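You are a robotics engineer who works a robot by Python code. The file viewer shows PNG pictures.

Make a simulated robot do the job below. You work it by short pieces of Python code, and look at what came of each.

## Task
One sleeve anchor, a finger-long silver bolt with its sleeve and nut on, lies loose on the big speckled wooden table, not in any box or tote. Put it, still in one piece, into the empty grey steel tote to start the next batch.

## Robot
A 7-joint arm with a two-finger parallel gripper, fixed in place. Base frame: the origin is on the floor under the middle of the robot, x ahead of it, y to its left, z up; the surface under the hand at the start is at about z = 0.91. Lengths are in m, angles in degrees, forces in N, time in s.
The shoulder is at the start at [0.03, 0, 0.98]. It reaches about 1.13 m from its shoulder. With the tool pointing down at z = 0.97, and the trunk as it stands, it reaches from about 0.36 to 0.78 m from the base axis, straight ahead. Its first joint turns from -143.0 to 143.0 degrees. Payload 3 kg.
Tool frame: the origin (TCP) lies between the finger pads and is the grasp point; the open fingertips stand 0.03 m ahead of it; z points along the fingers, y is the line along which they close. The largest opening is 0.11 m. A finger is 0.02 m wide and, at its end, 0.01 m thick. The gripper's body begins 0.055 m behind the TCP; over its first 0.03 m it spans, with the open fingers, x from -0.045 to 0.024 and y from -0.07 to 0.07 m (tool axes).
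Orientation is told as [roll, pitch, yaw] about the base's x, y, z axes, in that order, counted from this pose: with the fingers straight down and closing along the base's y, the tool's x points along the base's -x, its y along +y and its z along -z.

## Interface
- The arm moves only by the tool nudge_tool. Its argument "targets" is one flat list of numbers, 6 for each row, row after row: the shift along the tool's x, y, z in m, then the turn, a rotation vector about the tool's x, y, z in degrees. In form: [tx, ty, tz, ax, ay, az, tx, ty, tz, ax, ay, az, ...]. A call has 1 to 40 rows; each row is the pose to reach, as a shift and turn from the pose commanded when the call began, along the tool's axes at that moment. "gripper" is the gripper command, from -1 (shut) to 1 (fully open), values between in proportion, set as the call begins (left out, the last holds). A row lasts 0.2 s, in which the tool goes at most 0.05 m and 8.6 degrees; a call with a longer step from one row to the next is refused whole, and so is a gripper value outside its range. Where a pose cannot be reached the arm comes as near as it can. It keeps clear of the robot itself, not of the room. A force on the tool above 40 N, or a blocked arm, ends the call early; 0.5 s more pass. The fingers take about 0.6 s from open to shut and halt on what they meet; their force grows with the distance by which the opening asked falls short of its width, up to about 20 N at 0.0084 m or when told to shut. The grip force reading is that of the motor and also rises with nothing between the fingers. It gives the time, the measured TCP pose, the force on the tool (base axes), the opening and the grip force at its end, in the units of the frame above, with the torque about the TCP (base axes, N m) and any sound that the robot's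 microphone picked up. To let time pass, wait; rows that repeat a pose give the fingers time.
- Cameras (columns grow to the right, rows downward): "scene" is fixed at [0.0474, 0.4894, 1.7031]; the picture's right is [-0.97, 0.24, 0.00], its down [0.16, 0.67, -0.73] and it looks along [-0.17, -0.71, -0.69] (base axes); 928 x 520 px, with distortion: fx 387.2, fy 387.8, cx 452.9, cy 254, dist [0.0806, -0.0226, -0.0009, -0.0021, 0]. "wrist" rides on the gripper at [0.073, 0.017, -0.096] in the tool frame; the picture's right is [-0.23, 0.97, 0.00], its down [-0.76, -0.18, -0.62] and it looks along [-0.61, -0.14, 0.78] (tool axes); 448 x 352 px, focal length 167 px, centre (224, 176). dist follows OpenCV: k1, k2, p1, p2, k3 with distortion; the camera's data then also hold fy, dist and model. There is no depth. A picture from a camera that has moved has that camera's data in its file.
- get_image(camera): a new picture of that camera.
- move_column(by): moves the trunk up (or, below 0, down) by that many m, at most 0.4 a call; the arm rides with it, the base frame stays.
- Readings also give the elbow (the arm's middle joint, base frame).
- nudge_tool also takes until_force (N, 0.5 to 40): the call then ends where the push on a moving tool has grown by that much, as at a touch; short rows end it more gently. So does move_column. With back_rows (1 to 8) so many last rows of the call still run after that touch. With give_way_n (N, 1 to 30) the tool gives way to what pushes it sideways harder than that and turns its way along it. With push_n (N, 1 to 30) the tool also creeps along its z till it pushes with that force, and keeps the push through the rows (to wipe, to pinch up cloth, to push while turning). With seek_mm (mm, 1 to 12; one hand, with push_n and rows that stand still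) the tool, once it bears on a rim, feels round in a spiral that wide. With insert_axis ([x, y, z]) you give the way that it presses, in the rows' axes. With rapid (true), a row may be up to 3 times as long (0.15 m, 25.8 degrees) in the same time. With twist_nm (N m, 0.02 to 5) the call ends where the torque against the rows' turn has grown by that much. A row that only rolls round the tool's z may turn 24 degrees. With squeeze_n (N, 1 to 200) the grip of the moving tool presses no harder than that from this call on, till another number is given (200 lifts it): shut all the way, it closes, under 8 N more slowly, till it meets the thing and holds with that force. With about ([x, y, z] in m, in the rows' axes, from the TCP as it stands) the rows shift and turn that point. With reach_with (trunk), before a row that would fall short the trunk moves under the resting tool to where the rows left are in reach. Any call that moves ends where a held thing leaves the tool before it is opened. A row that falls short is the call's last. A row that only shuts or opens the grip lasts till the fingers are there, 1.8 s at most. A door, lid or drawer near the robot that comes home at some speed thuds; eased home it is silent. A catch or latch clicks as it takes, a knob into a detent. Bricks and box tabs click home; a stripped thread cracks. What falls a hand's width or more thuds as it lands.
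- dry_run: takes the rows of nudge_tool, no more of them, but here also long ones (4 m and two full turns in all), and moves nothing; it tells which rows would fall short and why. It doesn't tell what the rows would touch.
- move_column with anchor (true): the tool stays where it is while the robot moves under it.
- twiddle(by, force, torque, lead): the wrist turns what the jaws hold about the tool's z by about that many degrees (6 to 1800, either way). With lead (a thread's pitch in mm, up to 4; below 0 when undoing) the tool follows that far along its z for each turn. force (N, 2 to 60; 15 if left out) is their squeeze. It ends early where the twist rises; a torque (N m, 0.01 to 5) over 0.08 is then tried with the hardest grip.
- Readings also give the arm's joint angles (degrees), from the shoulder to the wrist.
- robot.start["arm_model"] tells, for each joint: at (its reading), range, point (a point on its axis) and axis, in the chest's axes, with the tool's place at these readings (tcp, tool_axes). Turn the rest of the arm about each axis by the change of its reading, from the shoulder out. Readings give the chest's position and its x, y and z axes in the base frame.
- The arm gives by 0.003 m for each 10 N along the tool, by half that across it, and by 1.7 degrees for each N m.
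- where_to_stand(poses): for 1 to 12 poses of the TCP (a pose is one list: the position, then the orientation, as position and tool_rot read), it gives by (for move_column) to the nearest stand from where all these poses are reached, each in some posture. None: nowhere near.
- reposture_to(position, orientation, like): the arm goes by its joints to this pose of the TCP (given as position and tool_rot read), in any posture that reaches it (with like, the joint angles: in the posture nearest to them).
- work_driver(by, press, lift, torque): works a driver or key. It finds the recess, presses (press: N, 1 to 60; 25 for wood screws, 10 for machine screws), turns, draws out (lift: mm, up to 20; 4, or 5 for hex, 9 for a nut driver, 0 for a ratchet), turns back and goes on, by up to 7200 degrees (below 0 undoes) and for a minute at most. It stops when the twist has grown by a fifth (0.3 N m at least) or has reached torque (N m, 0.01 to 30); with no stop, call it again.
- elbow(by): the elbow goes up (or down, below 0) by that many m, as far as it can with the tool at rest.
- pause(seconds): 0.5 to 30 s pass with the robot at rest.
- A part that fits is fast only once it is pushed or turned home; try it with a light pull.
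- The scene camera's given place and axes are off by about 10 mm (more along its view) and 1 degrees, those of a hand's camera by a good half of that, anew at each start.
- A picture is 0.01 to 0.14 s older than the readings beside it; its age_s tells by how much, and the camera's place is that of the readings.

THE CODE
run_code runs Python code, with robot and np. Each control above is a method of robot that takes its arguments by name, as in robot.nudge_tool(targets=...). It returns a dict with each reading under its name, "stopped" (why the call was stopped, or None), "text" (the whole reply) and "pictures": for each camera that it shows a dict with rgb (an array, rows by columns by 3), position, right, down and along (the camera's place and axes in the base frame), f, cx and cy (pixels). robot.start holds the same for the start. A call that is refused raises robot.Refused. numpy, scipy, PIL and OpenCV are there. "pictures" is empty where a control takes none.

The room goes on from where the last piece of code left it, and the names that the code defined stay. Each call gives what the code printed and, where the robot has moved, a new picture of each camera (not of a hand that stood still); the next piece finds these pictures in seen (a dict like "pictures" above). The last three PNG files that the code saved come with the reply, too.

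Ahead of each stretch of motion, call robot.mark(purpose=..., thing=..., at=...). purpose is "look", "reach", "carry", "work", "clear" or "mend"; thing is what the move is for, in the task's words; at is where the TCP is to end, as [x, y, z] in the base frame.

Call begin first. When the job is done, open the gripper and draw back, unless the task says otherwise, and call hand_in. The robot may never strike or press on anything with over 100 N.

Request:
begin()

```text
The code runs in /workdir/runs/start0.
time_s: 0.0
position: [0.3801, -0.3742, 1.34]
tool_rot: [0.0, 0.0, 0.1]
wrist_force: [-0.3, -0.5, -0.2]
ft_torque: [0.0, 0.0, 0.02]
opening: 0.1101
finger_force: 0.0
joint angles: [37.7, 8.4, 4.6, 9.6, -9.2, 38.6, -45.7]
elbow: [0.2166, -0.2063, 1.5528]
trunk travel left (down, up): [-0.359, 0.131]
chest position: [-0.0004, -0.0001, 1.063]
chest axes: [[1.0, 0.0004, -0.0004], [-0.0004, 1.0, 0.0], [0.0004, 0.0, 1.0]]
at 0 s; pictures: scene, wrist
```

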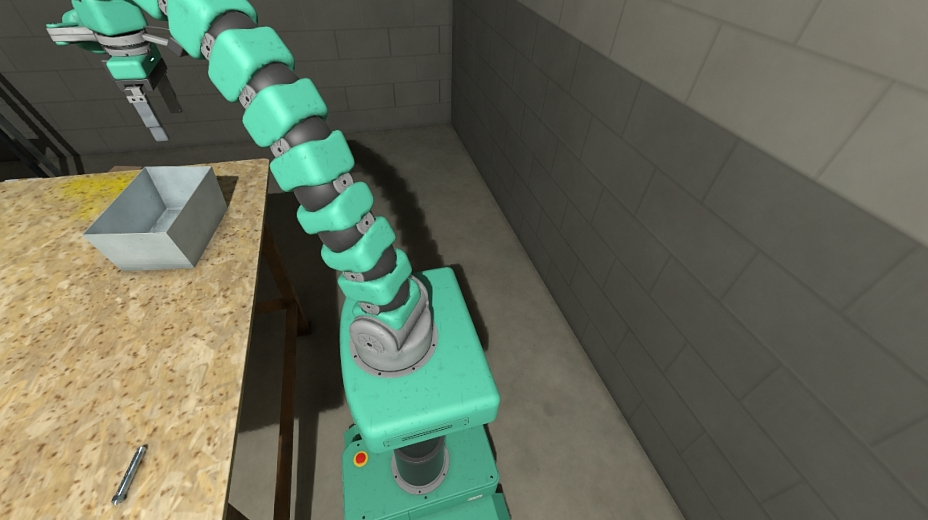

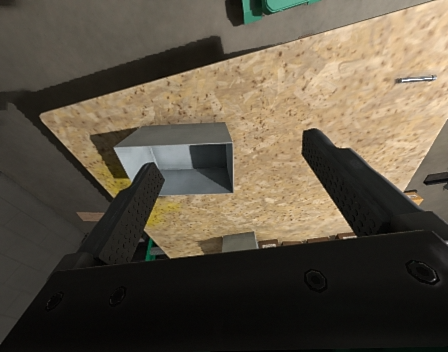

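```python
import cv2, json
from PIL import Image
s=robot.start
print({k:v for k,v in s.items() if k not in('pictures',)})
for n,p in s['pictures'].items():
    print(n,{k:v for k,v in p.items() if k!='rgb'})
sc=s['pictures']['scene']; wr=s['pictures']['wrist']
Image.fromarray(sc['rgb'][420:520,80:180]).resize((900,900),Image.BICUBIC).save('a.png')
Image.fromarray(wr['rgb']).resize((1344,1056),Image.BICUBIC).save('b.png')
Image.fromarray(sc['rgb'][140:290,60:260]).resize((1200,900),Image.BICUBIC).save('c.png')
```

```text
{'stopped': None, 'text': 'time_s: 0.0\nposition: [0.3801, -0.3742, 1.34]\ntool_rot: [0.0, 0.0, 0.1]\nwrist_force: [-0.3, -0.5, -0.2]\nft_torque: [0.0, 0.0, 0.02]\nopening: 0.1101\nfinger_force: 0.0\njoint angles: [37.7, 8.4, 4.6, 9.6, -9.2, 38.6, -45.7]\nelbow: [0.2166, -0.2063, 1.5528]\ntrunk travel left (down, up): [-0.359, 0.131]\nchest position: [-0.0004, -0.0001, 1.063]\nchest axes: [[1.0, 0.0004, -0.0004], [-0.0004, 1.0, 0.0], [0.0004, 0.0, 1.0]]', 'time_s': 0.0, 'position': [0.3801, -0.3742, 1.34], 'tool_rot': [0.0, 0.0, 0.1], 'wrist_force': [-0.3, -0.5, -0.2], 'ft_torque': [0.0, 0.0, 0.02], 'opening': 0.1101, 'finger_force': 0.0, 'joint angles': [37.7, 8.4, 4.6, 9.6, -9.2, 38.6, -45.7], 'elbow': [0.2166, -0.2063, 1.5528], 'trunk travel left (down, up)': [-0.359, 0.131], 'chest position': [-0.0004, -0.0001, 1.063], 'chest axes': [[1.0, 0.0004, -0.0004], [-0.0004, 1.0, 0.0], [0.0004, 0.0, 1.0]], 'arm_model': {'at': [37.72, 8.42, 4.56, 9.57, -9.16, 38.63, -45.7], 'range': [[-141.0, 141.0], [-24.0, 37.0], [-36.0, 36.0], [-17.0, 37.0], [-164.0, 164.0], [-39.0, 39.0], [-172.0, 172.0]], 'point': [[0.0296, 0.0, -0.0835], [0.0544, -0.0192, 0.1416], [0.0994, -0.0612, 0.2716], [0.2143, -0.2051, 0.4863], [0.2595, -0.2514, 0.5178], [0.3797, -0.3744, 0.4732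], [0.3797, -0.3744, 0.4132]], 'axis': [[0.0004, 0.0, -1.0], [1.8354, 2.373, 0.0006], [1.4309, -1.1065, -0.8534], [2.6302, 2.9585, 0.5739], [0.6287, -0.6436, 0.4366], [2.1458, 2.0966, 0.0007], [0.0002, 0.0001, -1.0]], 'slides': [False, False, False, False, False, False, False], 'tcp': [0.3798, -0.3744, 0.2782], 'tool_axes': [[-1.0, -0.0006, -0.0002], [-0.0006, 1.0, 0.0001], [0.0002, 0.0001, -1.0]]}}
scene {'position': array([0.0474, 0.4894, 1.7031]), 'right': array([-0.9707,  0.2401,  0.    ]), 'down': array([ 0.1648,  0.6661, -0.7274]), 'along': array([-0.1747, -0.7061, -0.6862]), 'f': 387.2, 'cx': 452.9, 'cy': 254.0, 'fy': 387.8, 'dist': array([ 0.0806, -0.0226, -0.0009, -0.0021,  0.    ]), 'model': 'radial', 'age_s': 0.084}
wrist {'position': array([ 0.3088, -0.3585,  1.4344]), 'right': array([2.280e-01, 9.737e-01, 9.000e-04]), 'down': array([ 0.7617, -0.179 ,  0.6227]), 'along': array([ 0.6066, -0.1412, -0.7825]), 'f': 167.3, 'cx': 224.0, 'cy': 176.0, 'age_s': 0.024}
at 0 s; pictures: a.png, b.png, c.png
```

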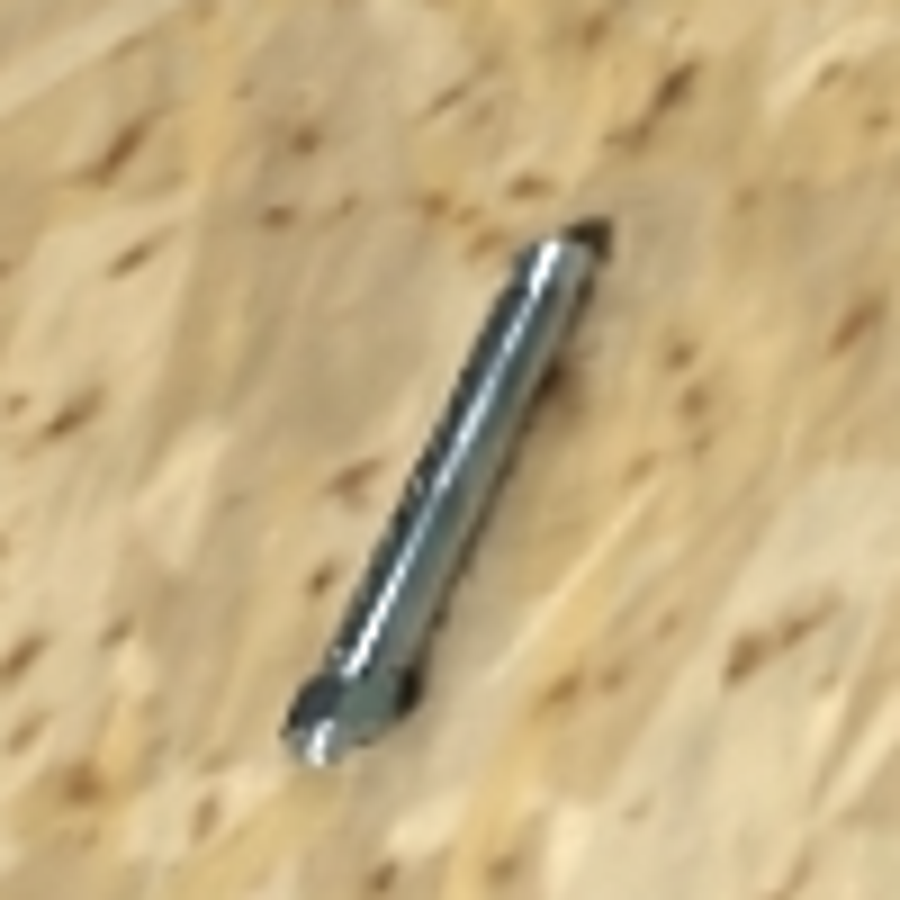

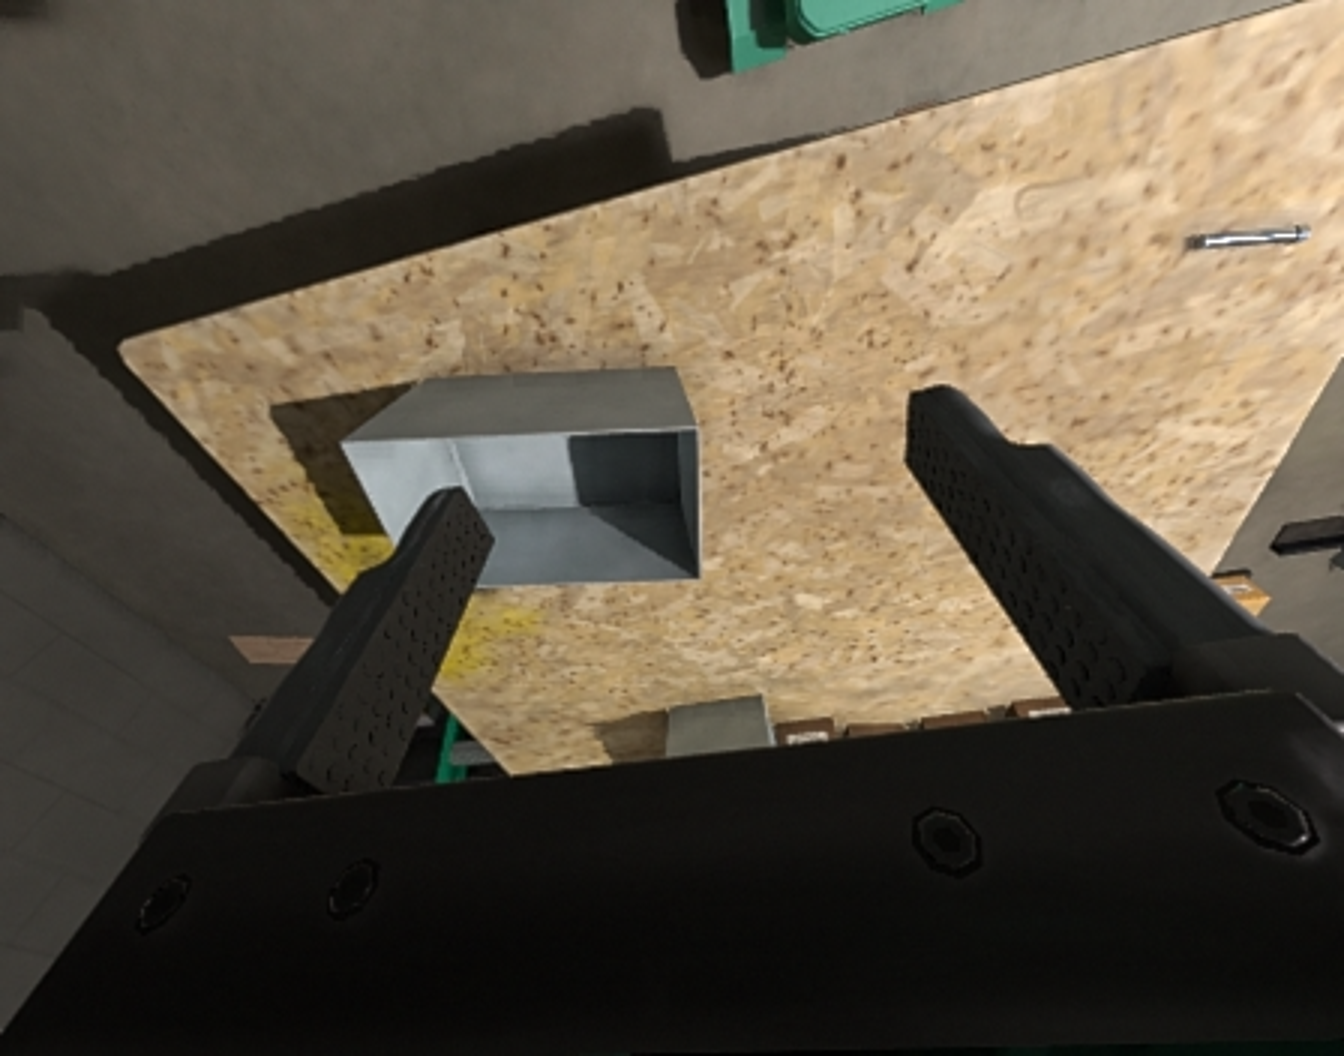

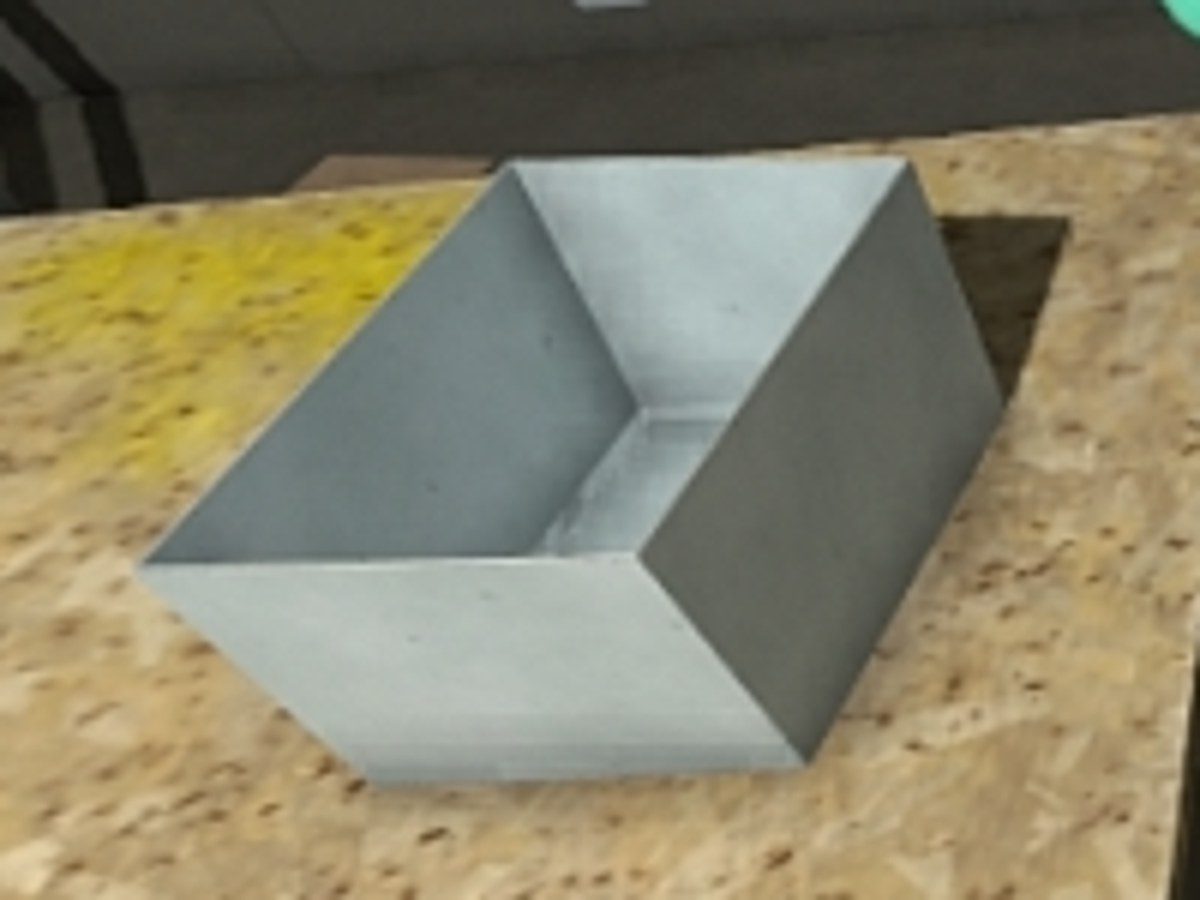

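```python
def ray(c,u,v):
    if 'dist' in c and c.get('dist') is not None:
        K=np.array([[c['f'],0,c['cx']],[0,c.get('fy',c['f']),c['cy']],[0,0,1.]])
        x,y=cv2.undistortPointsIter(np.array([[[u,v]]],float),K,np.array(c['dist'],float),None,None,(cv2.TERM_CRITERIA_COUNT|cv2.TERM_CRITERIA_EPS,100,1e-10))[0,0]
    else:
        x,y=(u-c['cx'])/c['f'],(v-c['cy'])/c['f']
    d=x*np.array(c['right'])+y*np.array(c['down'])+np.array(c['along'])
    return np.array(c['position']),d/np.linalg.norm(d)
def onz(c,u,v,z):
    o,d=ray(c,u,v); return o+d*(z-o[2])/d[2]
def tri(*obs):
    A=np.zeros((3,3));b=np.zeros(3);rs=[ray(*o) for o in obs]
    for o,d in rs:
        M=np.eye(3)-np.outer(d,d);A+=M;b+=M@o
    p=np.linalg.solve(A,b)
    return p,[np.linalg.norm(np.cross(p-o,d)) for o,d in rs]
def proj(c,P):
    P=np.atleast_2d(P)-np.array(c['position'])
    X=np.c_[P@np.array(c['right']),P@np.array(c['down']),P@np.array(c['along'])]
    K=np.array([[c['f'],0,c['cx']],[0,c.get('fy',c['f']),c['cy']],[0,0,1.]])
    return cv2.projectPoints(X,np.zeros(3),np.zeros(3),K,np.array(c.get('dist',np.zeros(5)),float))[0][:,0]
np.set_printoptions(precision=4,suppress=True)
A=lambda x,y:(sc,80+x/9-.5,420+y/9-.5)
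B=lambda x,y:(wr,x/3-.5,y/3-.5)
C=lambda x,y:(sc,60+x/6-.5,140+y/6-.5)
print('tip',tri(A(560,245),B(1197,241)))
print('nut',tri(A(318,755),B(1308,232)))
for n,a,b in [('rim near +y',C(640,555),B(698,428)),('rim far +y',C(138,568),B(700,578)),('rim near -y',C(908,158),B(343,441)),('bot near +y',C(808,765),B(677,367)),('bot near -y',C(1003,410),B(425,380)),('table corner',(sc,269,159),B(118,345))]:
    print(n,tri(a,b))
print(onz(*A(560,245),.918),onz(*A(318,755),.918))
print(onz(*B(1197,241),.918),onz(*B(1308,232),.918))
Image.fromarray(wr['rgb'][60:100,385:448]).resize((63*16,640),Image.BICUBIC).save('a.png')
Image.fromarray(wr['rgb'][170:270,190:448]).resize((258*5,500),Image.BICUBIC).save('b.png')
```

```text
tip (array([0.5002, 0.0692, 0.9465]), [np.float64(0.016689391802287044), np.float64(0.01668939180228694)])
nut (array([0.5122, 0.1565, 0.9486]), [np.float64(0.015411299237842445), np.float64(0.015411299237842319)])
rim near +y (array([ 0.5101, -0.3778,  1.0828]), [np.float64(0.019754896469940494), np.float64(0.019754896469940275)])
rim far +y (array([ 0.6873, -0.4131,  1.0728]), [np.float64(0.023083850816242004), np.float64(0.02308385081624184)])
rim near -y (array([ 0.4418, -0.6159,  1.122 ]), [np.float64(0.020846991371320577), np.float64(0.020846991371320428)])
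bot near +y (array([ 0.5064, -0.3914,  0.9554]), [np.float64(0.020822729099250627), np.float64(0.02082272909925036)])
bot near -y (array([ 0.4554, -0.6199,  0.9798]), [np.float64(0.022100973399015848), np.float64(0.022100973399015962)])
table corner (array([ 0.3484, -0.8046,  1.0328]), [np.float64(0.01291577567430824), np.float64(0.012915775674308379)])
[0.5373 0.0519 0.918 ] [0.5498 0.1419 0.918 ]
[0.4931 0.0844 0.918 ] [0.5078 0.1783 0.918 ]
at 0 s; pictures: a.png, b.png
```

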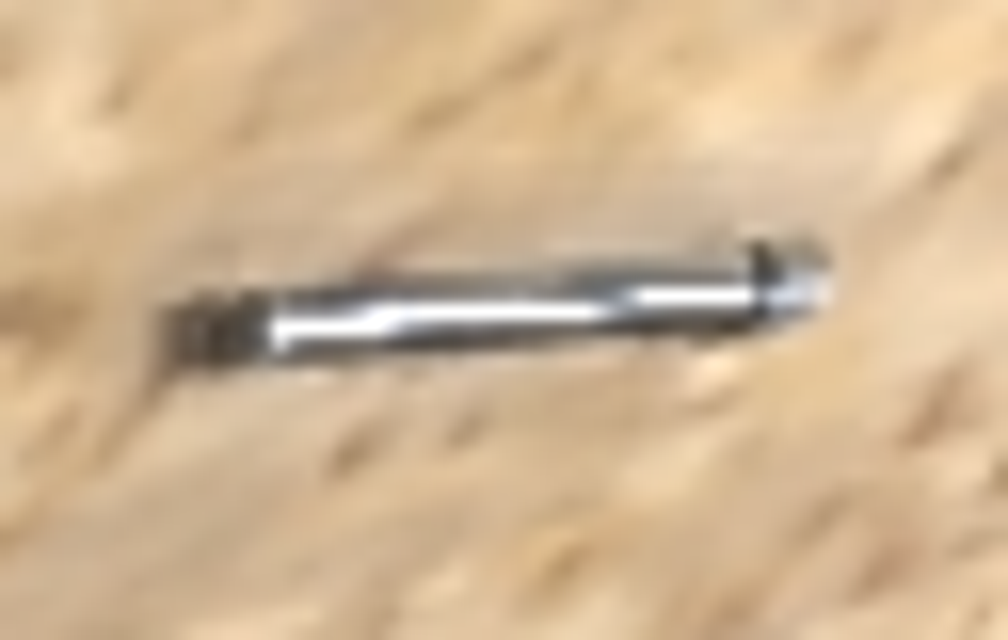

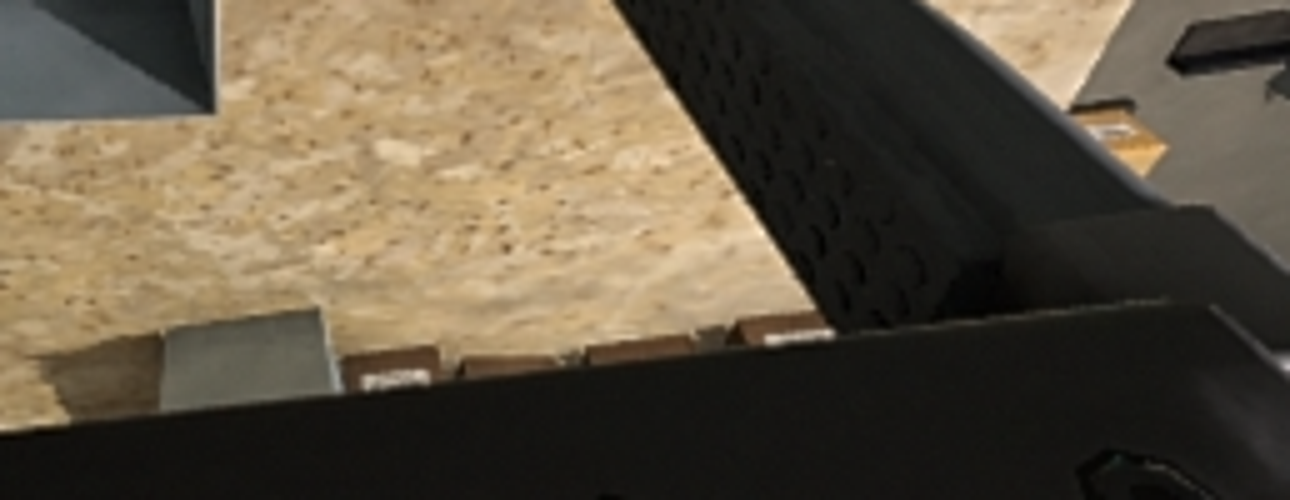

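```python
print(proj(sc,[[0.3801,-0.3742+0.06,1.31],[0.3801,-0.3742-0.06,1.31],[0.0292,0,0.9795],[0,0,0.4]]))
print(proj(wr,[[0.3801+dx,-0.3742+dy,1.31] for dx in(-.01,.01) for dy in (-.055,.055)]))
Image.fromarray(sc['rgb'][40:160,90:210]).resize((960,960),Image.BICUBIC).save('a.png')
def ortho(c,z,x0,x1,y0,y1,res):
    xs=np.arange(x1,x0,-res);ys=np.arange(y1,y0,-res)
    X,Y=np.meshgrid(xs,ys,indexing='ij')
    P=np.c_[X.ravel(),Y.ravel(),np.full(X.size,z)]
    Q=P-np.array(c['position'])
    Xc=np.c_[Q@np.array(c['right']),Q@np.array(c['down']),Q@np.array(c['along'])]
    x=Xc[:,0]/Xc[:,2];y=Xc[:,1]/Xc[:,2]
    k1,k2,p1,p2,k3=c.get('dist',np.zeros(5))
    r2=x*x+y*y;rad=1+k1*r2+k2*r2*r2
    xd=x*rad+2*p1*x*y+p2*(r2+2*x*x);yd=y*rad+p1*(r2+2*y*y)+2*p2*x*y
    u=c['f']*xd+c['cx'];v=c.get('fy',c['f'])*yd+c['cy']
    bad=(Xc[:,2]<=0)|(r2>3.2)
    u[bad]=-10
    return cv2.remap(c['rgb'],u.reshape(X.shape).astype('f4'),v.reshape(X.shape).astype('f4'),cv2.INTER_CUBIC)
o1=ortho(sc,.91,.25,1.0,-1.1,.35,.0012);o2=ortho(wr,.91,.25,1.0,-1.1,.35,.0012)
Image.fromarray(np.vstack([o1,o2])).save('b.png')
```

```text
[[186.3565 153.3285]
 [199.094  125.9575]
 [406.8601 345.0176]
 [430.1255 448.1159]]
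[[160.354  155.0266]
 [291.6198 126.9607]
 [170.1537 172.9215]
 [291.2125 149.2383]]
at 0 s; pictures: a.png, b.png
```

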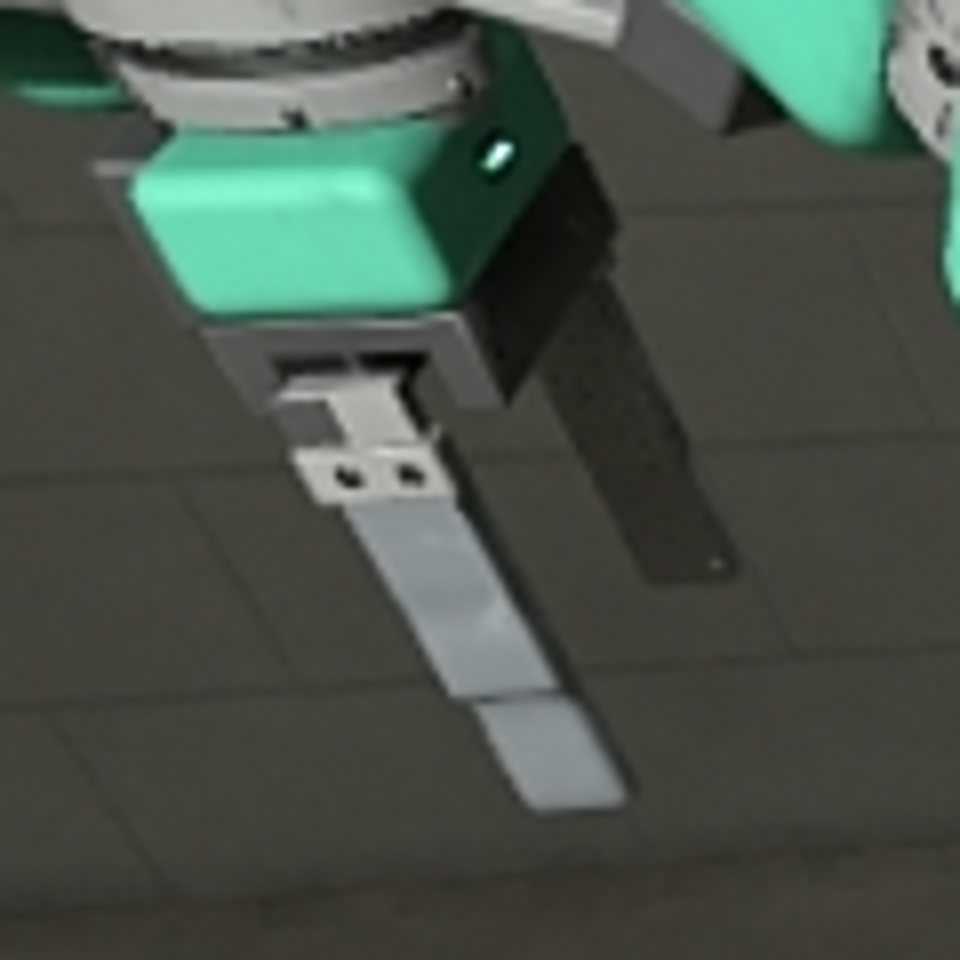

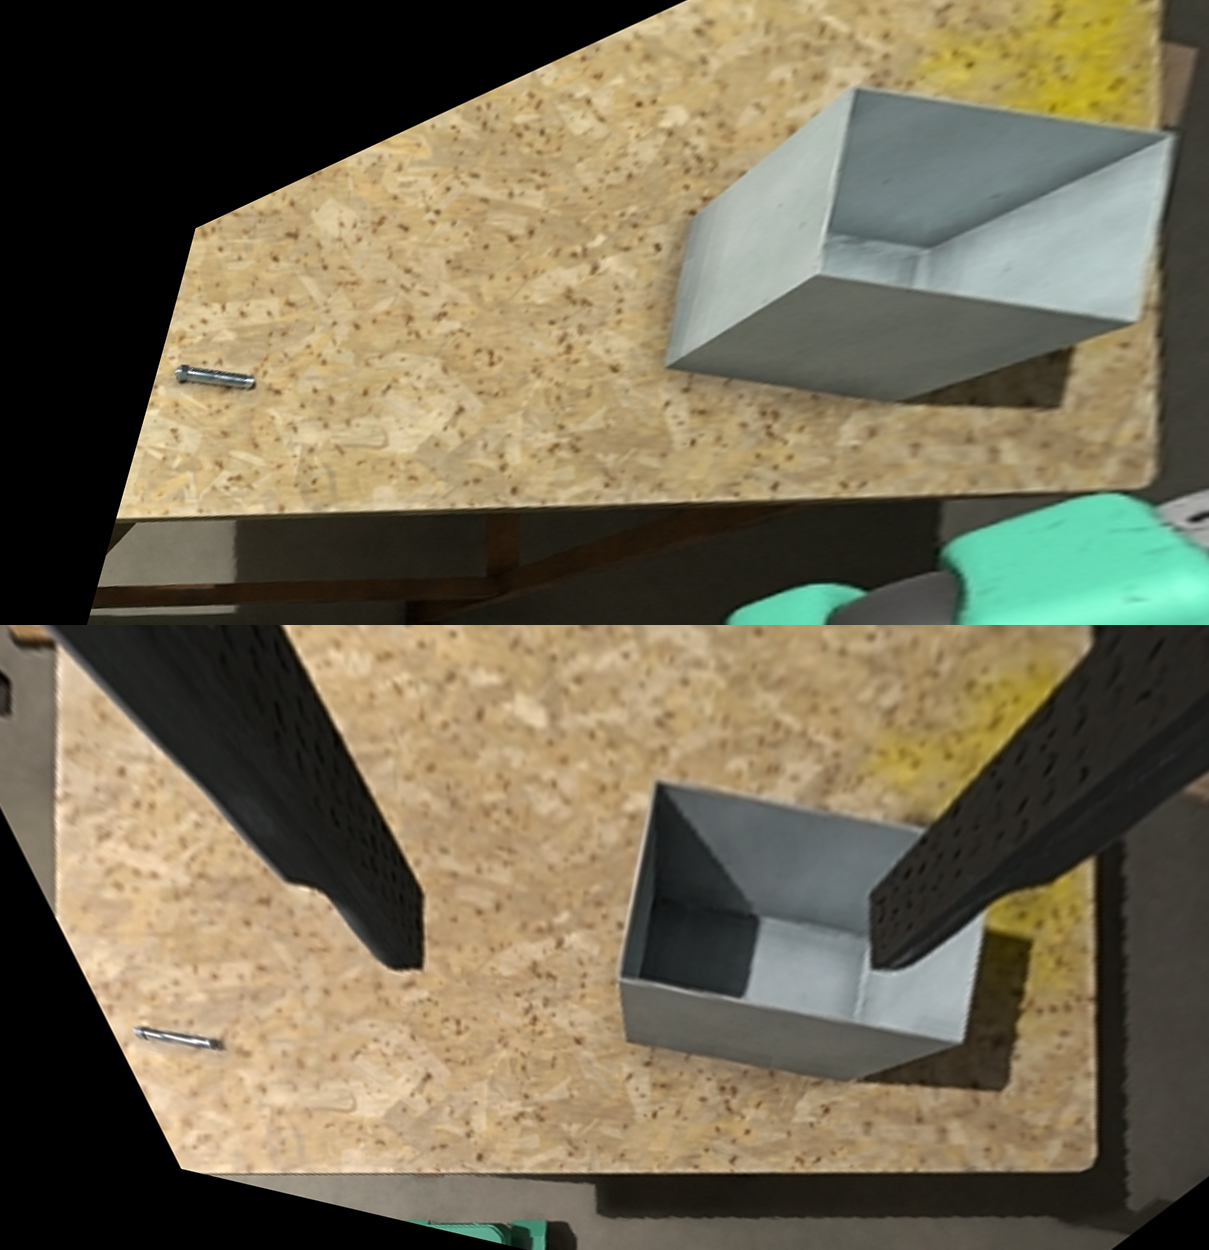

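```python
Image.fromarray(wr['rgb'][140:220,110:190]).point(lambda v:int(255*(v/255)**0.6)).resize((960,960),Image.BICUBIC).save('a.png')
Image.fromarray(wr['rgb'][115:195,285:365]).point(lambda v:int(255*(v/255)**0.6)).resize((960,960),Image.BICUBIC).save('b.png')
Image.fromarray(sc['rgb'][0:150,30:230]).resize((1200,900),Image.BICUBIC).save('c.png')
```

```text
at 0 s; pictures: a.png, b.png, c.png
```

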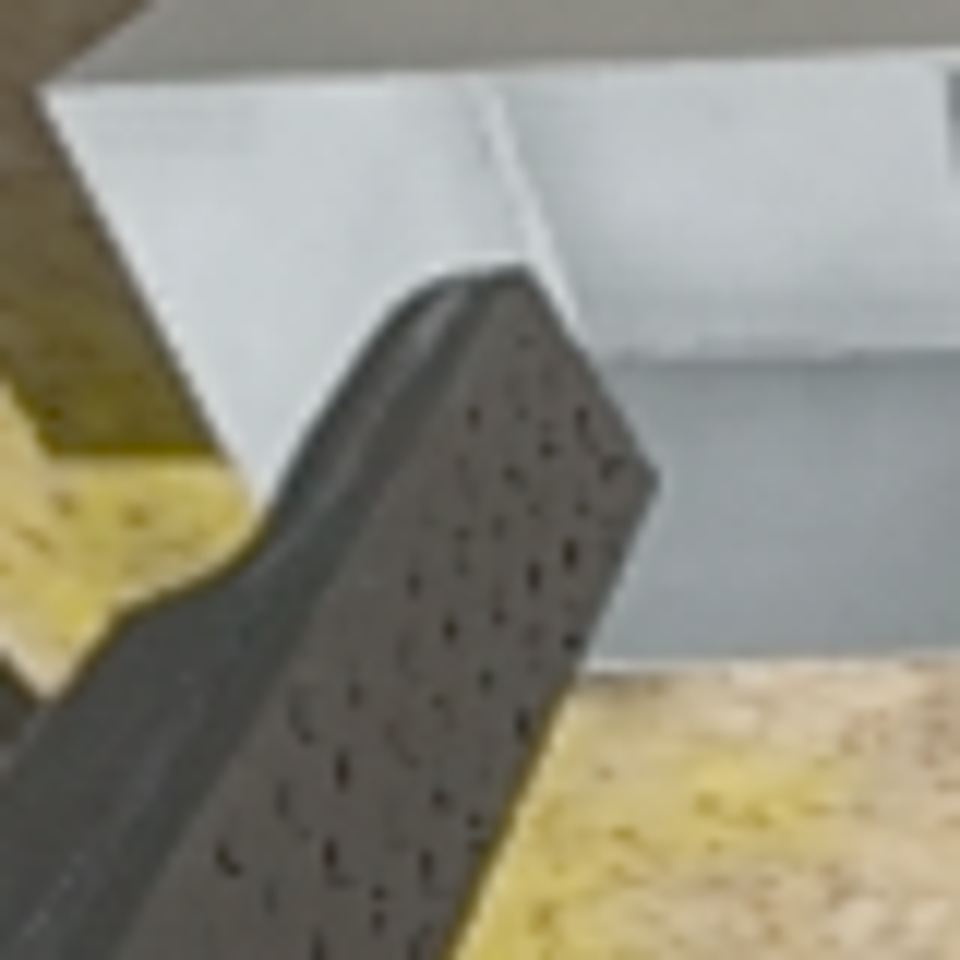

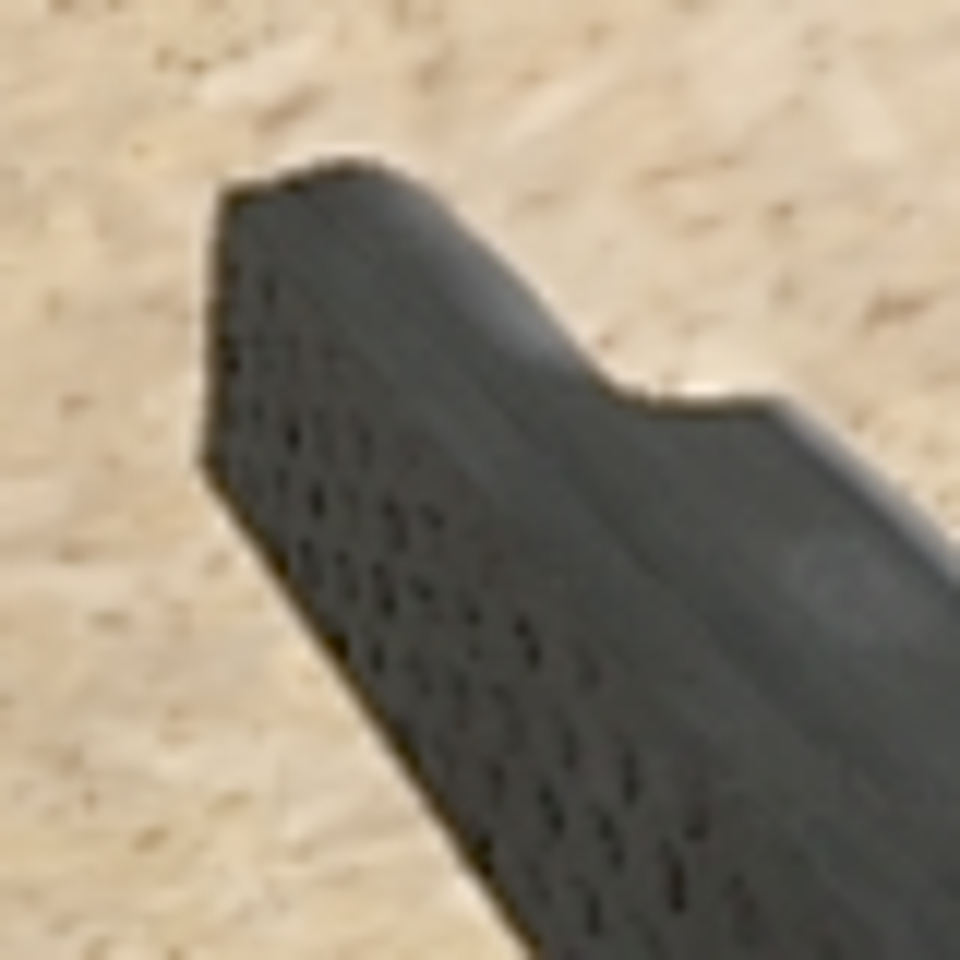

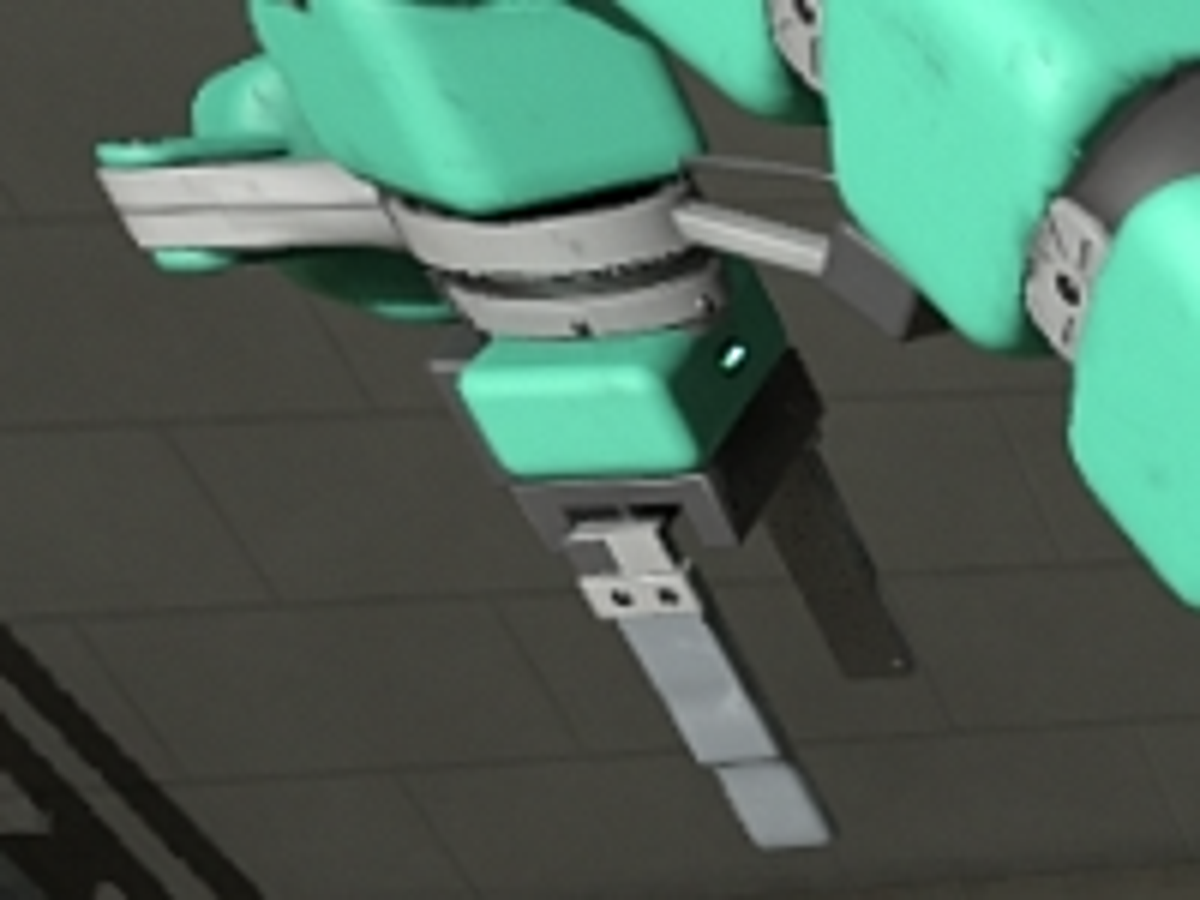

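```python
from scipy.spatial.transform import Rotation as Rot
from scipy.optimize import least_squares
R0=np.diag([-1.,1,-1])
def Rtool(rpy): return Rot.from_euler('xyz',rpy,degrees=True).as_matrix()@R0
def camR(c): return np.c_[c['right'],c['down'],c['along']]
def adj(c,p):
    R=camR(c);R2=R@Rot.from_rotvec(p[3:6]).as_matrix()
    d=dict(c);d['position']=np.array(c['position'])+R@p[:3];d['right'],d['down'],d['along']=R2.T
    return d
def hp(im,s=6):
    g=cv2.cvtColor(im,cv2.COLOR_RGB2GRAY).astype('f4')
    return cv2.GaussianBlur(g,(0,0),1.2)-cv2.GaussianBlur(g,(0,0),s)
def wood(im):
    im=im.astype(int);return (im[...,0]-im[...,2]>20)&(im[...,0]>90)
def match(c1,c2,z,box,res,W=24,S=70,step=36,thr=.55):
    a=ortho(c1,z,*box,res);b=ortho(c2,z,*box,res);ga,gb=hp(a),hp(b);ma,mb=wood(a),wood(b)
    out=[]
    for i in range(W,a.shape[0]-W,step):
        for j in range(W,a.shape[1]-W,step):
            if ma[i-W:i+W+1,j-W:j+W+1].mean()<.995: continue
            i0,j0=max(0,i-W-S),max(0,j-W-S)
            r=cv2.matchTemplate(gb[i0:i+W+S+1,j0:j+W+S+1],ga[i-W:i+W+1,j-W:j+W+1],cv2.TM_CCOEFF_NORMED)
            _,m,_,(x,y)=cv2.minMaxLoc(r)
            if m<thr or x<1 or y<1 or x>r.shape[1]-2 or y>r.shape[0]-2: continue
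            if mb[i0+y:i0+y+2*W+1,j0+x:j0+x+2*W+1].mean()<.99: continue
            dx=.5*(r[y,x-1]-r[y,x+1])/(r[y,x-1]-2*m+r[y,x+1]);dy=.5*(r[y-1,x]-r[y+1,x])/(r[y-1,x]-2*m+r[y+1,x])
            P1=[box[1]-i*res,box[3]-j*res,z];P2=[box[1]-(i0+y+dy+W)*res,box[3]-(j0+x+dx+W)*res,z]
            out.append(np.r_[proj(c1,P1)[0],proj(c2,P2)[0],m])
    return np.array(out)
M0=match(sc,wr,.91,(.25,1.0,-1.1,.35),.0012,W=30)
print(len(M0))
def onzv(c,uv,z): return np.array([onz(c,u,v,z) for u,v in uv])
p0=np.array(s['position']);Rt0=Rtool(s['tool_rot'])
fw=np.array([[110+525/12,140+263/12],[110+660/12,140+480/12],[285+220/12,115+190/12],[285+200/12,115+463/12]])-.5
fs=np.array([[90+535/8,40+812/8],[90+630/8,40+806/8],[90+648/8,40+585/8],[90+742/8,40+580/8]])-.5
def res0(x):
    cs,cw=adj(sc,x[:6]),adj(wr,x[6:12]);z,L,w=x[12:15]
    r=[(proj(cw,onzv(cs,M0[:,:2],z))-M0[:,2:4]).ravel()/.5]
    T=np.array([[w,-.055,L],[-w,-.055,L],[w,.055,L],[-w,.055,L]])
    r.append((proj(cw,p0+T@Rt0.T)-fw).ravel()/.6)
    T=np.array([[-w,.063,L],[w,.063,L],[-w,-.055,L],[w,-.055,L]])
    r.append((proj(cs,p0+T@Rt0.T)-fs).ravel()/.6)
    r.append(x[:12]/np.r_[.01,.01,.02,[.0175]*3,.006,.006,.012,[.01]*3])
    r.append([(z-.91)/.005,(L-.03)/.003,(w-.01)/.002])
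    return np.concatenate(r)
f0=least_squares(res0,np.r_[np.zeros(12),.91,.03,.01],loss='soft_l1',f_scale=2,x_scale=.01)
x=f0.x;print(x,np.degrees(x[3:6]),np.degrees(x[9:12]));print(np.median(abs(f0.fun)),f0.fun[-31:])
cs,cw=adj(sc,x[:6]),adj(wr,x[6:12])
A=lambda x,y:(cs,80+x/9-.5,420+y/9-.5)
B=lambda x,y:(cw,x/3-.5,y/3-.5)
C=lambda x,y:(cs,60+x/6-.5,140+y/6-.5)
print('tip',tri(A(560,245),B(1197,241)))
print('nut',tri(A(318,755),B(1308,232)))
for n,a,b in [('rim near +y',C(640,555),B(698,428)),('rim far +y',C(138,568),B(700,578)),('rim near -y',C(908,158),B(343,441)),('bot near +y',C(808,765),B(677,367)),('bot near -y',C(1003,410),B(425,380)),('table corner',(cs,269,159),B(118,345))]:
    print(n,tri(a,b))
```

```text
106
[-0.003   0.0077  0.0197 -0.0091  0.0266 -0.0005 -0.0002 -0.0073  0.0157
 -0.0122 -0.0034 -0.0028  0.9145  0.0291  0.0094] [-0.521   1.5251 -0.0263] [-0.6979 -0.1925 -0.16  ]
0.13246782728458584 [ 0.3445 -0.4535 -0.1808 -0.4268 -0.1759 -0.2492  0.085   0.7555 -0.0493
 -0.5428  0.1043 -0.766   0.5665  0.3821 -1.2551  0.3708 -0.298   0.7702
  0.9841 -0.5196  1.521  -0.0262 -0.0259 -1.217   1.312  -1.2181 -0.336
 -0.2793  0.8972 -0.2981 -0.318 ]
tip (array([0.4959, 0.0629, 0.9203]), [np.float64(0.0006997441124170775), np.float64(0.0006997441124168212)])
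nut (array([0.5085, 0.1496, 0.9232]), [np.float64(0.0005057237011637034), np.float64(0.000505723701163697)])
rim near +y (array([ 0.5032, -0.3854,  1.0529]), [np.float64(0.0007309166336763607), np.float64(0.0007309166336762806)])
rim far +y (array([ 0.6715, -0.4169,  1.0526]), [np.float64(0.0006395904105160322), np.float64(0.0006395904105158736)])
rim near -y (array([ 0.4491, -0.6693,  1.0558]), [np.float64(0.0005378711973970385), np.float64(0.0005378711973970434)])
bot near +y (array([ 0.502 , -0.4022,  0.9178]), [np.float64(0.000634333417210322), np.float64(0.0006343334172103062)])
bot near -y (array([ 0.4588, -0.6622,  0.9129]), [np.float64(0.0005226432626396209), np.float64(0.0005226432626396404)])
table corner (array([ 0.3556, -0.9486,  0.9085]), [np.float64(0.000575130911721142), np.float64(0.0005751309117211769)])
at 0 s; pictures: none, as the robot has not moved
```

```python
def ony(c,u,v,y):
    o,d=ray(c,u,v); return o+d*(y-o[1])/d[1]
for n,(u,v) in dict(tipbar=(100,170),barlow=(140,248),green=(190,268),disc=(400,318),cam=(905,338),cam2=(945,325),ring=(580,335)).items():
    print(n,[ (ony(cs,30+u/6,v/6,-0.3742+dy)-p0) for dy in(0,.03)])
from scipy.spatial.transform import Slerp
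cmd={'p':p0.copy(),'R':Rt0.copy()}
def rows_from(poses):
    out=[]
    for p,R in poses:
        out+=list(cmd['R'].T@(p-cmd['p']))+list(Rot.from_matrix(cmd['R'].T@R).as_rotvec(degrees=True))
    return [float(v) for v in out]
for yaw,y2 in((81.7,79.3),(81.7,-10.7),(-98.3,-100.7)):
    P=[(np.array([.502,.107,1.05]),Rtool([0,0,yaw])),(np.array([.502,.107,.943]),Rtool([0,0,yaw])),(np.array([.502,.05,1.12]),Rtool([0,0,yaw])),(np.array([.56,-.543,1.14]),Rtool([0,0,y2])),(np.array([.56,-.543,.945]),Rtool([0,0,y2]))]
    print(robot.dry_run(targets=rows_from(P))['text'])
```

```text
tipbar [array([0.0949, 0.    , 0.1358]), array([0.0799, 0.03  , 0.1431])]
barlow [array([0.097 , 0.    , 0.1174]), array([0.0819, 0.03  , 0.1254])]
green [array([0.0889, 0.    , 0.1124]), array([0.0741, 0.03  , 0.1205])]
disc [array([0.0489, 0.    , 0.0987]), array([0.0355, 0.03  , 0.1074])]
cam [array([-0.0696,  0.    ,  0.09  ]), array([-0.0788,  0.03  ,  0.0989])]
cam2 [array([-0.0812,  0.    ,  0.0931]), array([-0.09  ,  0.03  ,  0.1019])]
ring [array([0.0094, 0.    , 0.0932]), array([-0.0026,  0.03  ,  0.102 ])]
would fall short: row 4, 5 (row 4: joint 6 at its end (1 is at the shoulder); short by 0.051 m and 0.0 degrees; another posture of the arm reaches the last pose; with reach_with the robot looks for a place from which the rows are in reach)
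would fall short: row 4, 5 (row 4: joint 6 at its end (1 is at the shoulder); short by 0.056 m and 9.0 degrees; another posture of the arm reaches the last pose; with reach_with the robot looks for a place from which the rows are in reach)
would fall short: row 4, 5 (row 4: joint 6 at its end (1 is at the shoulder); short by 0.056 m and 0.0 degrees; another posture of the arm reaches the last pose; with reach_with the robot looks for a place from which the rows are in reach)
at 0 s; pictures: scene, wrist
```

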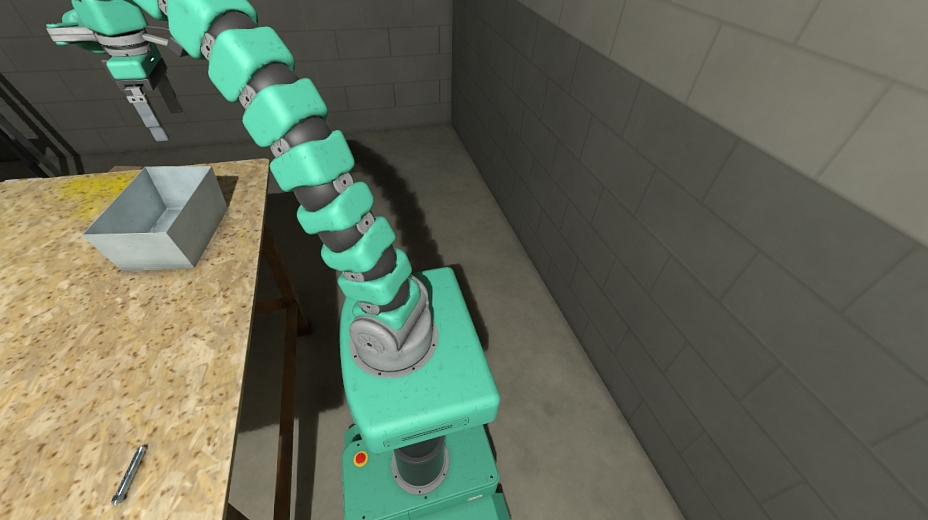

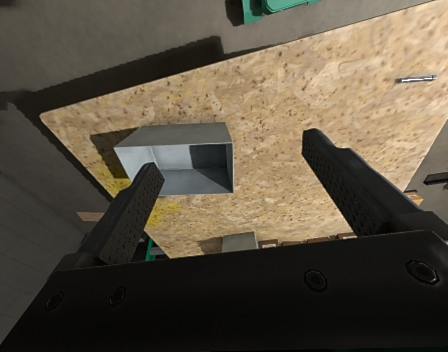

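```python
ax=np.array([np.cos(np.radians(79.3)),np.sin(np.radians(79.3)),0]); ay=np.array([ax[1],-ax[0],0])
nearmid=np.array([.5873,-.4012,0])
def tp(d,z,l=0): return nearmid-ax*d+ay*l+np.array([0,0,z])
for d in (.10,.115,.13,.145):
    for zz in(1.11,1.13):
        P=[[.502,.107,.943,0,0,81.7],[*tp(d,zz),0,0,79.3],[*tp(d,.945),0,0,79.3]]
        print(d,zz,tp(d,zz),robot.where_to_stand(poses=[[float(v) for v in p] for p in P])['text'])
for d in (.08,.10,.115):
  for yaw,y2 in((81.7,79.3),):
    P=[(np.array([.502,.107,1.05]),Rtool([0,0,yaw])),(np.array([.502,.107,.943]),Rtool([0,0,yaw])),(np.array([.502,.05,1.12]),Rtool([0,0,yaw])),(tp(0,1.12),Rtool([0,0,y2])),(tp(d,1.11),Rtool([0,0,y2])),(tp(d,1.05),Rtool([0,0,y2])),(tp(d,1.0),Rtool([0,0,y2])),(tp(d,.945),Rtool([0,0,y2]))]
    print(d,robot.dry_run(targets=rows_from(P))['text'])
```

```text
0.1 1.11 [ 0.5687 -0.4995  1.11  ] by: 0.1
0.1 1.13 [ 0.5687 -0.4995  1.13  ] by: 0.1
0.115 1.11 [ 0.5659 -0.5142  1.11  ] by: 0.1
0.115 1.13 [ 0.5659 -0.5142  1.13  ] by: 0.1
0.13 1.11 [ 0.5632 -0.5289  1.11  ] by: 0.1
0.13 1.13 [ 0.5632 -0.5289  1.13  ] by: 0.1
0.145 1.11 [ 0.5604 -0.5437  1.11  ] by: 0.1
0.145 1.13 [ 0.5604 -0.5437  1.13  ] by: None
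0.08 every row is in reach
0.1 would fall short: row 5 (row 5: joint 6 at its end (1 is at the shoulder); short by 0.01 m and 0.0 degrees; another posture of the arm reaches the last pose; with reach_with the robot looks for a place from which the rows are in reach)
0.115 would fall short: row 5, 6 (row 5: joint 6 at its end (1 is at the shoulder); short by 0.026 m and 0.0 degrees; another posture of the arm reaches the last pose; with reach_with the robot looks for a place from which the rows are in reach)
at 0 s; pictures: scene, wrist
```

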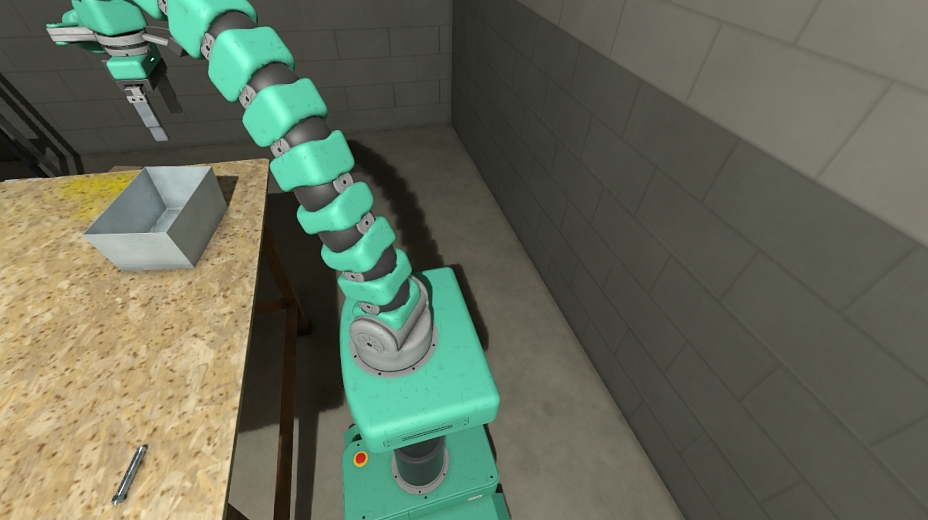

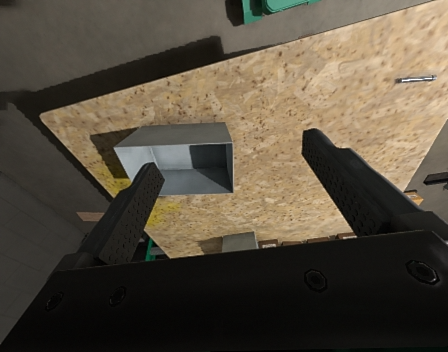

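```python
from math import comb
def path(ctrl,R1,n,rot_end=1.0):
    C=np.array([cmd['p']]+[np.array(c,float) for c in ctrl]);k=len(C)-1
    t=np.linspace(0,1,400)
    Bz=sum(comb(k,i)*(t**i*(1-t)**(k-i))[:,None]*C[i] for i in range(k+1))
    L=np.r_[0,np.cumsum(np.linalg.norm(np.diff(Bz,axis=0),axis=1))];L/=L[-1]
    sl=Slerp([0,1],Rot.from_matrix([cmd['R'],R1]));out=[]
    for i in range(1,n+1):
        u=i/n;e=u*u*(3-2*u);ur=min(1,u/rot_end);er=ur*ur*(3-2*ur)
        out.append((np.array([np.interp(e,L,Bz[:,j]) for j in range(3)]),sl(er).as_matrix()))
    return out
def steps(P):
    Q=[(cmd['p'],cmd['R'])]+P
    return max(np.linalg.norm(a[0]-b[0]) for a,b in zip(Q,Q[1:])),max(np.degrees(Rot.from_matrix(a[1].T@b[1]).magnitude()) for a,b in zip(Q,Q[1:]))
def go(P,**k):
    r=robot.nudge_tool(targets=rows_from(P),**k)
    if r['stopped']: cmd['p'],cmd['R']=np.array(r['position']),Rtool(r['tool_rot'])
    else: cmd['p'],cmd['R']=P[-1]
    print(r['text']);return r
P=path([[.47,-.15,1.30],[.502,.107,1.16],[.502,.107,1.01]],Rtool([0,0,81.7]),21,.9)
print(steps(P));d=robot.dry_run(targets=rows_from(P));print(d['text'])
if 'every row' in d['text']:
    robot.mark(purpose='reach',thing='sleeve anchor',at=[.502,.107,.945])
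    r1=go(P,gripper=-0.15)
```

```text
(np.float64(0.0452297156971916), np.float64(6.469965868638911))
every row is in reach
time_s: 5.2
position: [0.5042, 0.1064, 1.0122]
tool_rot: [0.0, 0.1, 81.8]
wrist_force: [-0.7, -0.9, 0.7]
ft_torque: [-0.02, -0.01, -0.01]
opening: 0.0468
finger_force: 0.1
joint angles: [-11.2, 9.0, -2.2, 26.5, 5.3, 15.7, -72.2]
elbow: [0.3474, 0.0792, 1.4328]
joints allow a turn about the tool's z of: [270.0, -130.0]
trunk travel left (down, up): [-0.359, 0.131]
chest position: [-0.0003, -0.0001, 1.0626]
chest axes: [[1.0, 0.0002, -0.0005], [-0.0002, 1.0, 0.0], [0.0005, 0.0, 1.0]]
at 5 s; pictures: scene, wrist
```

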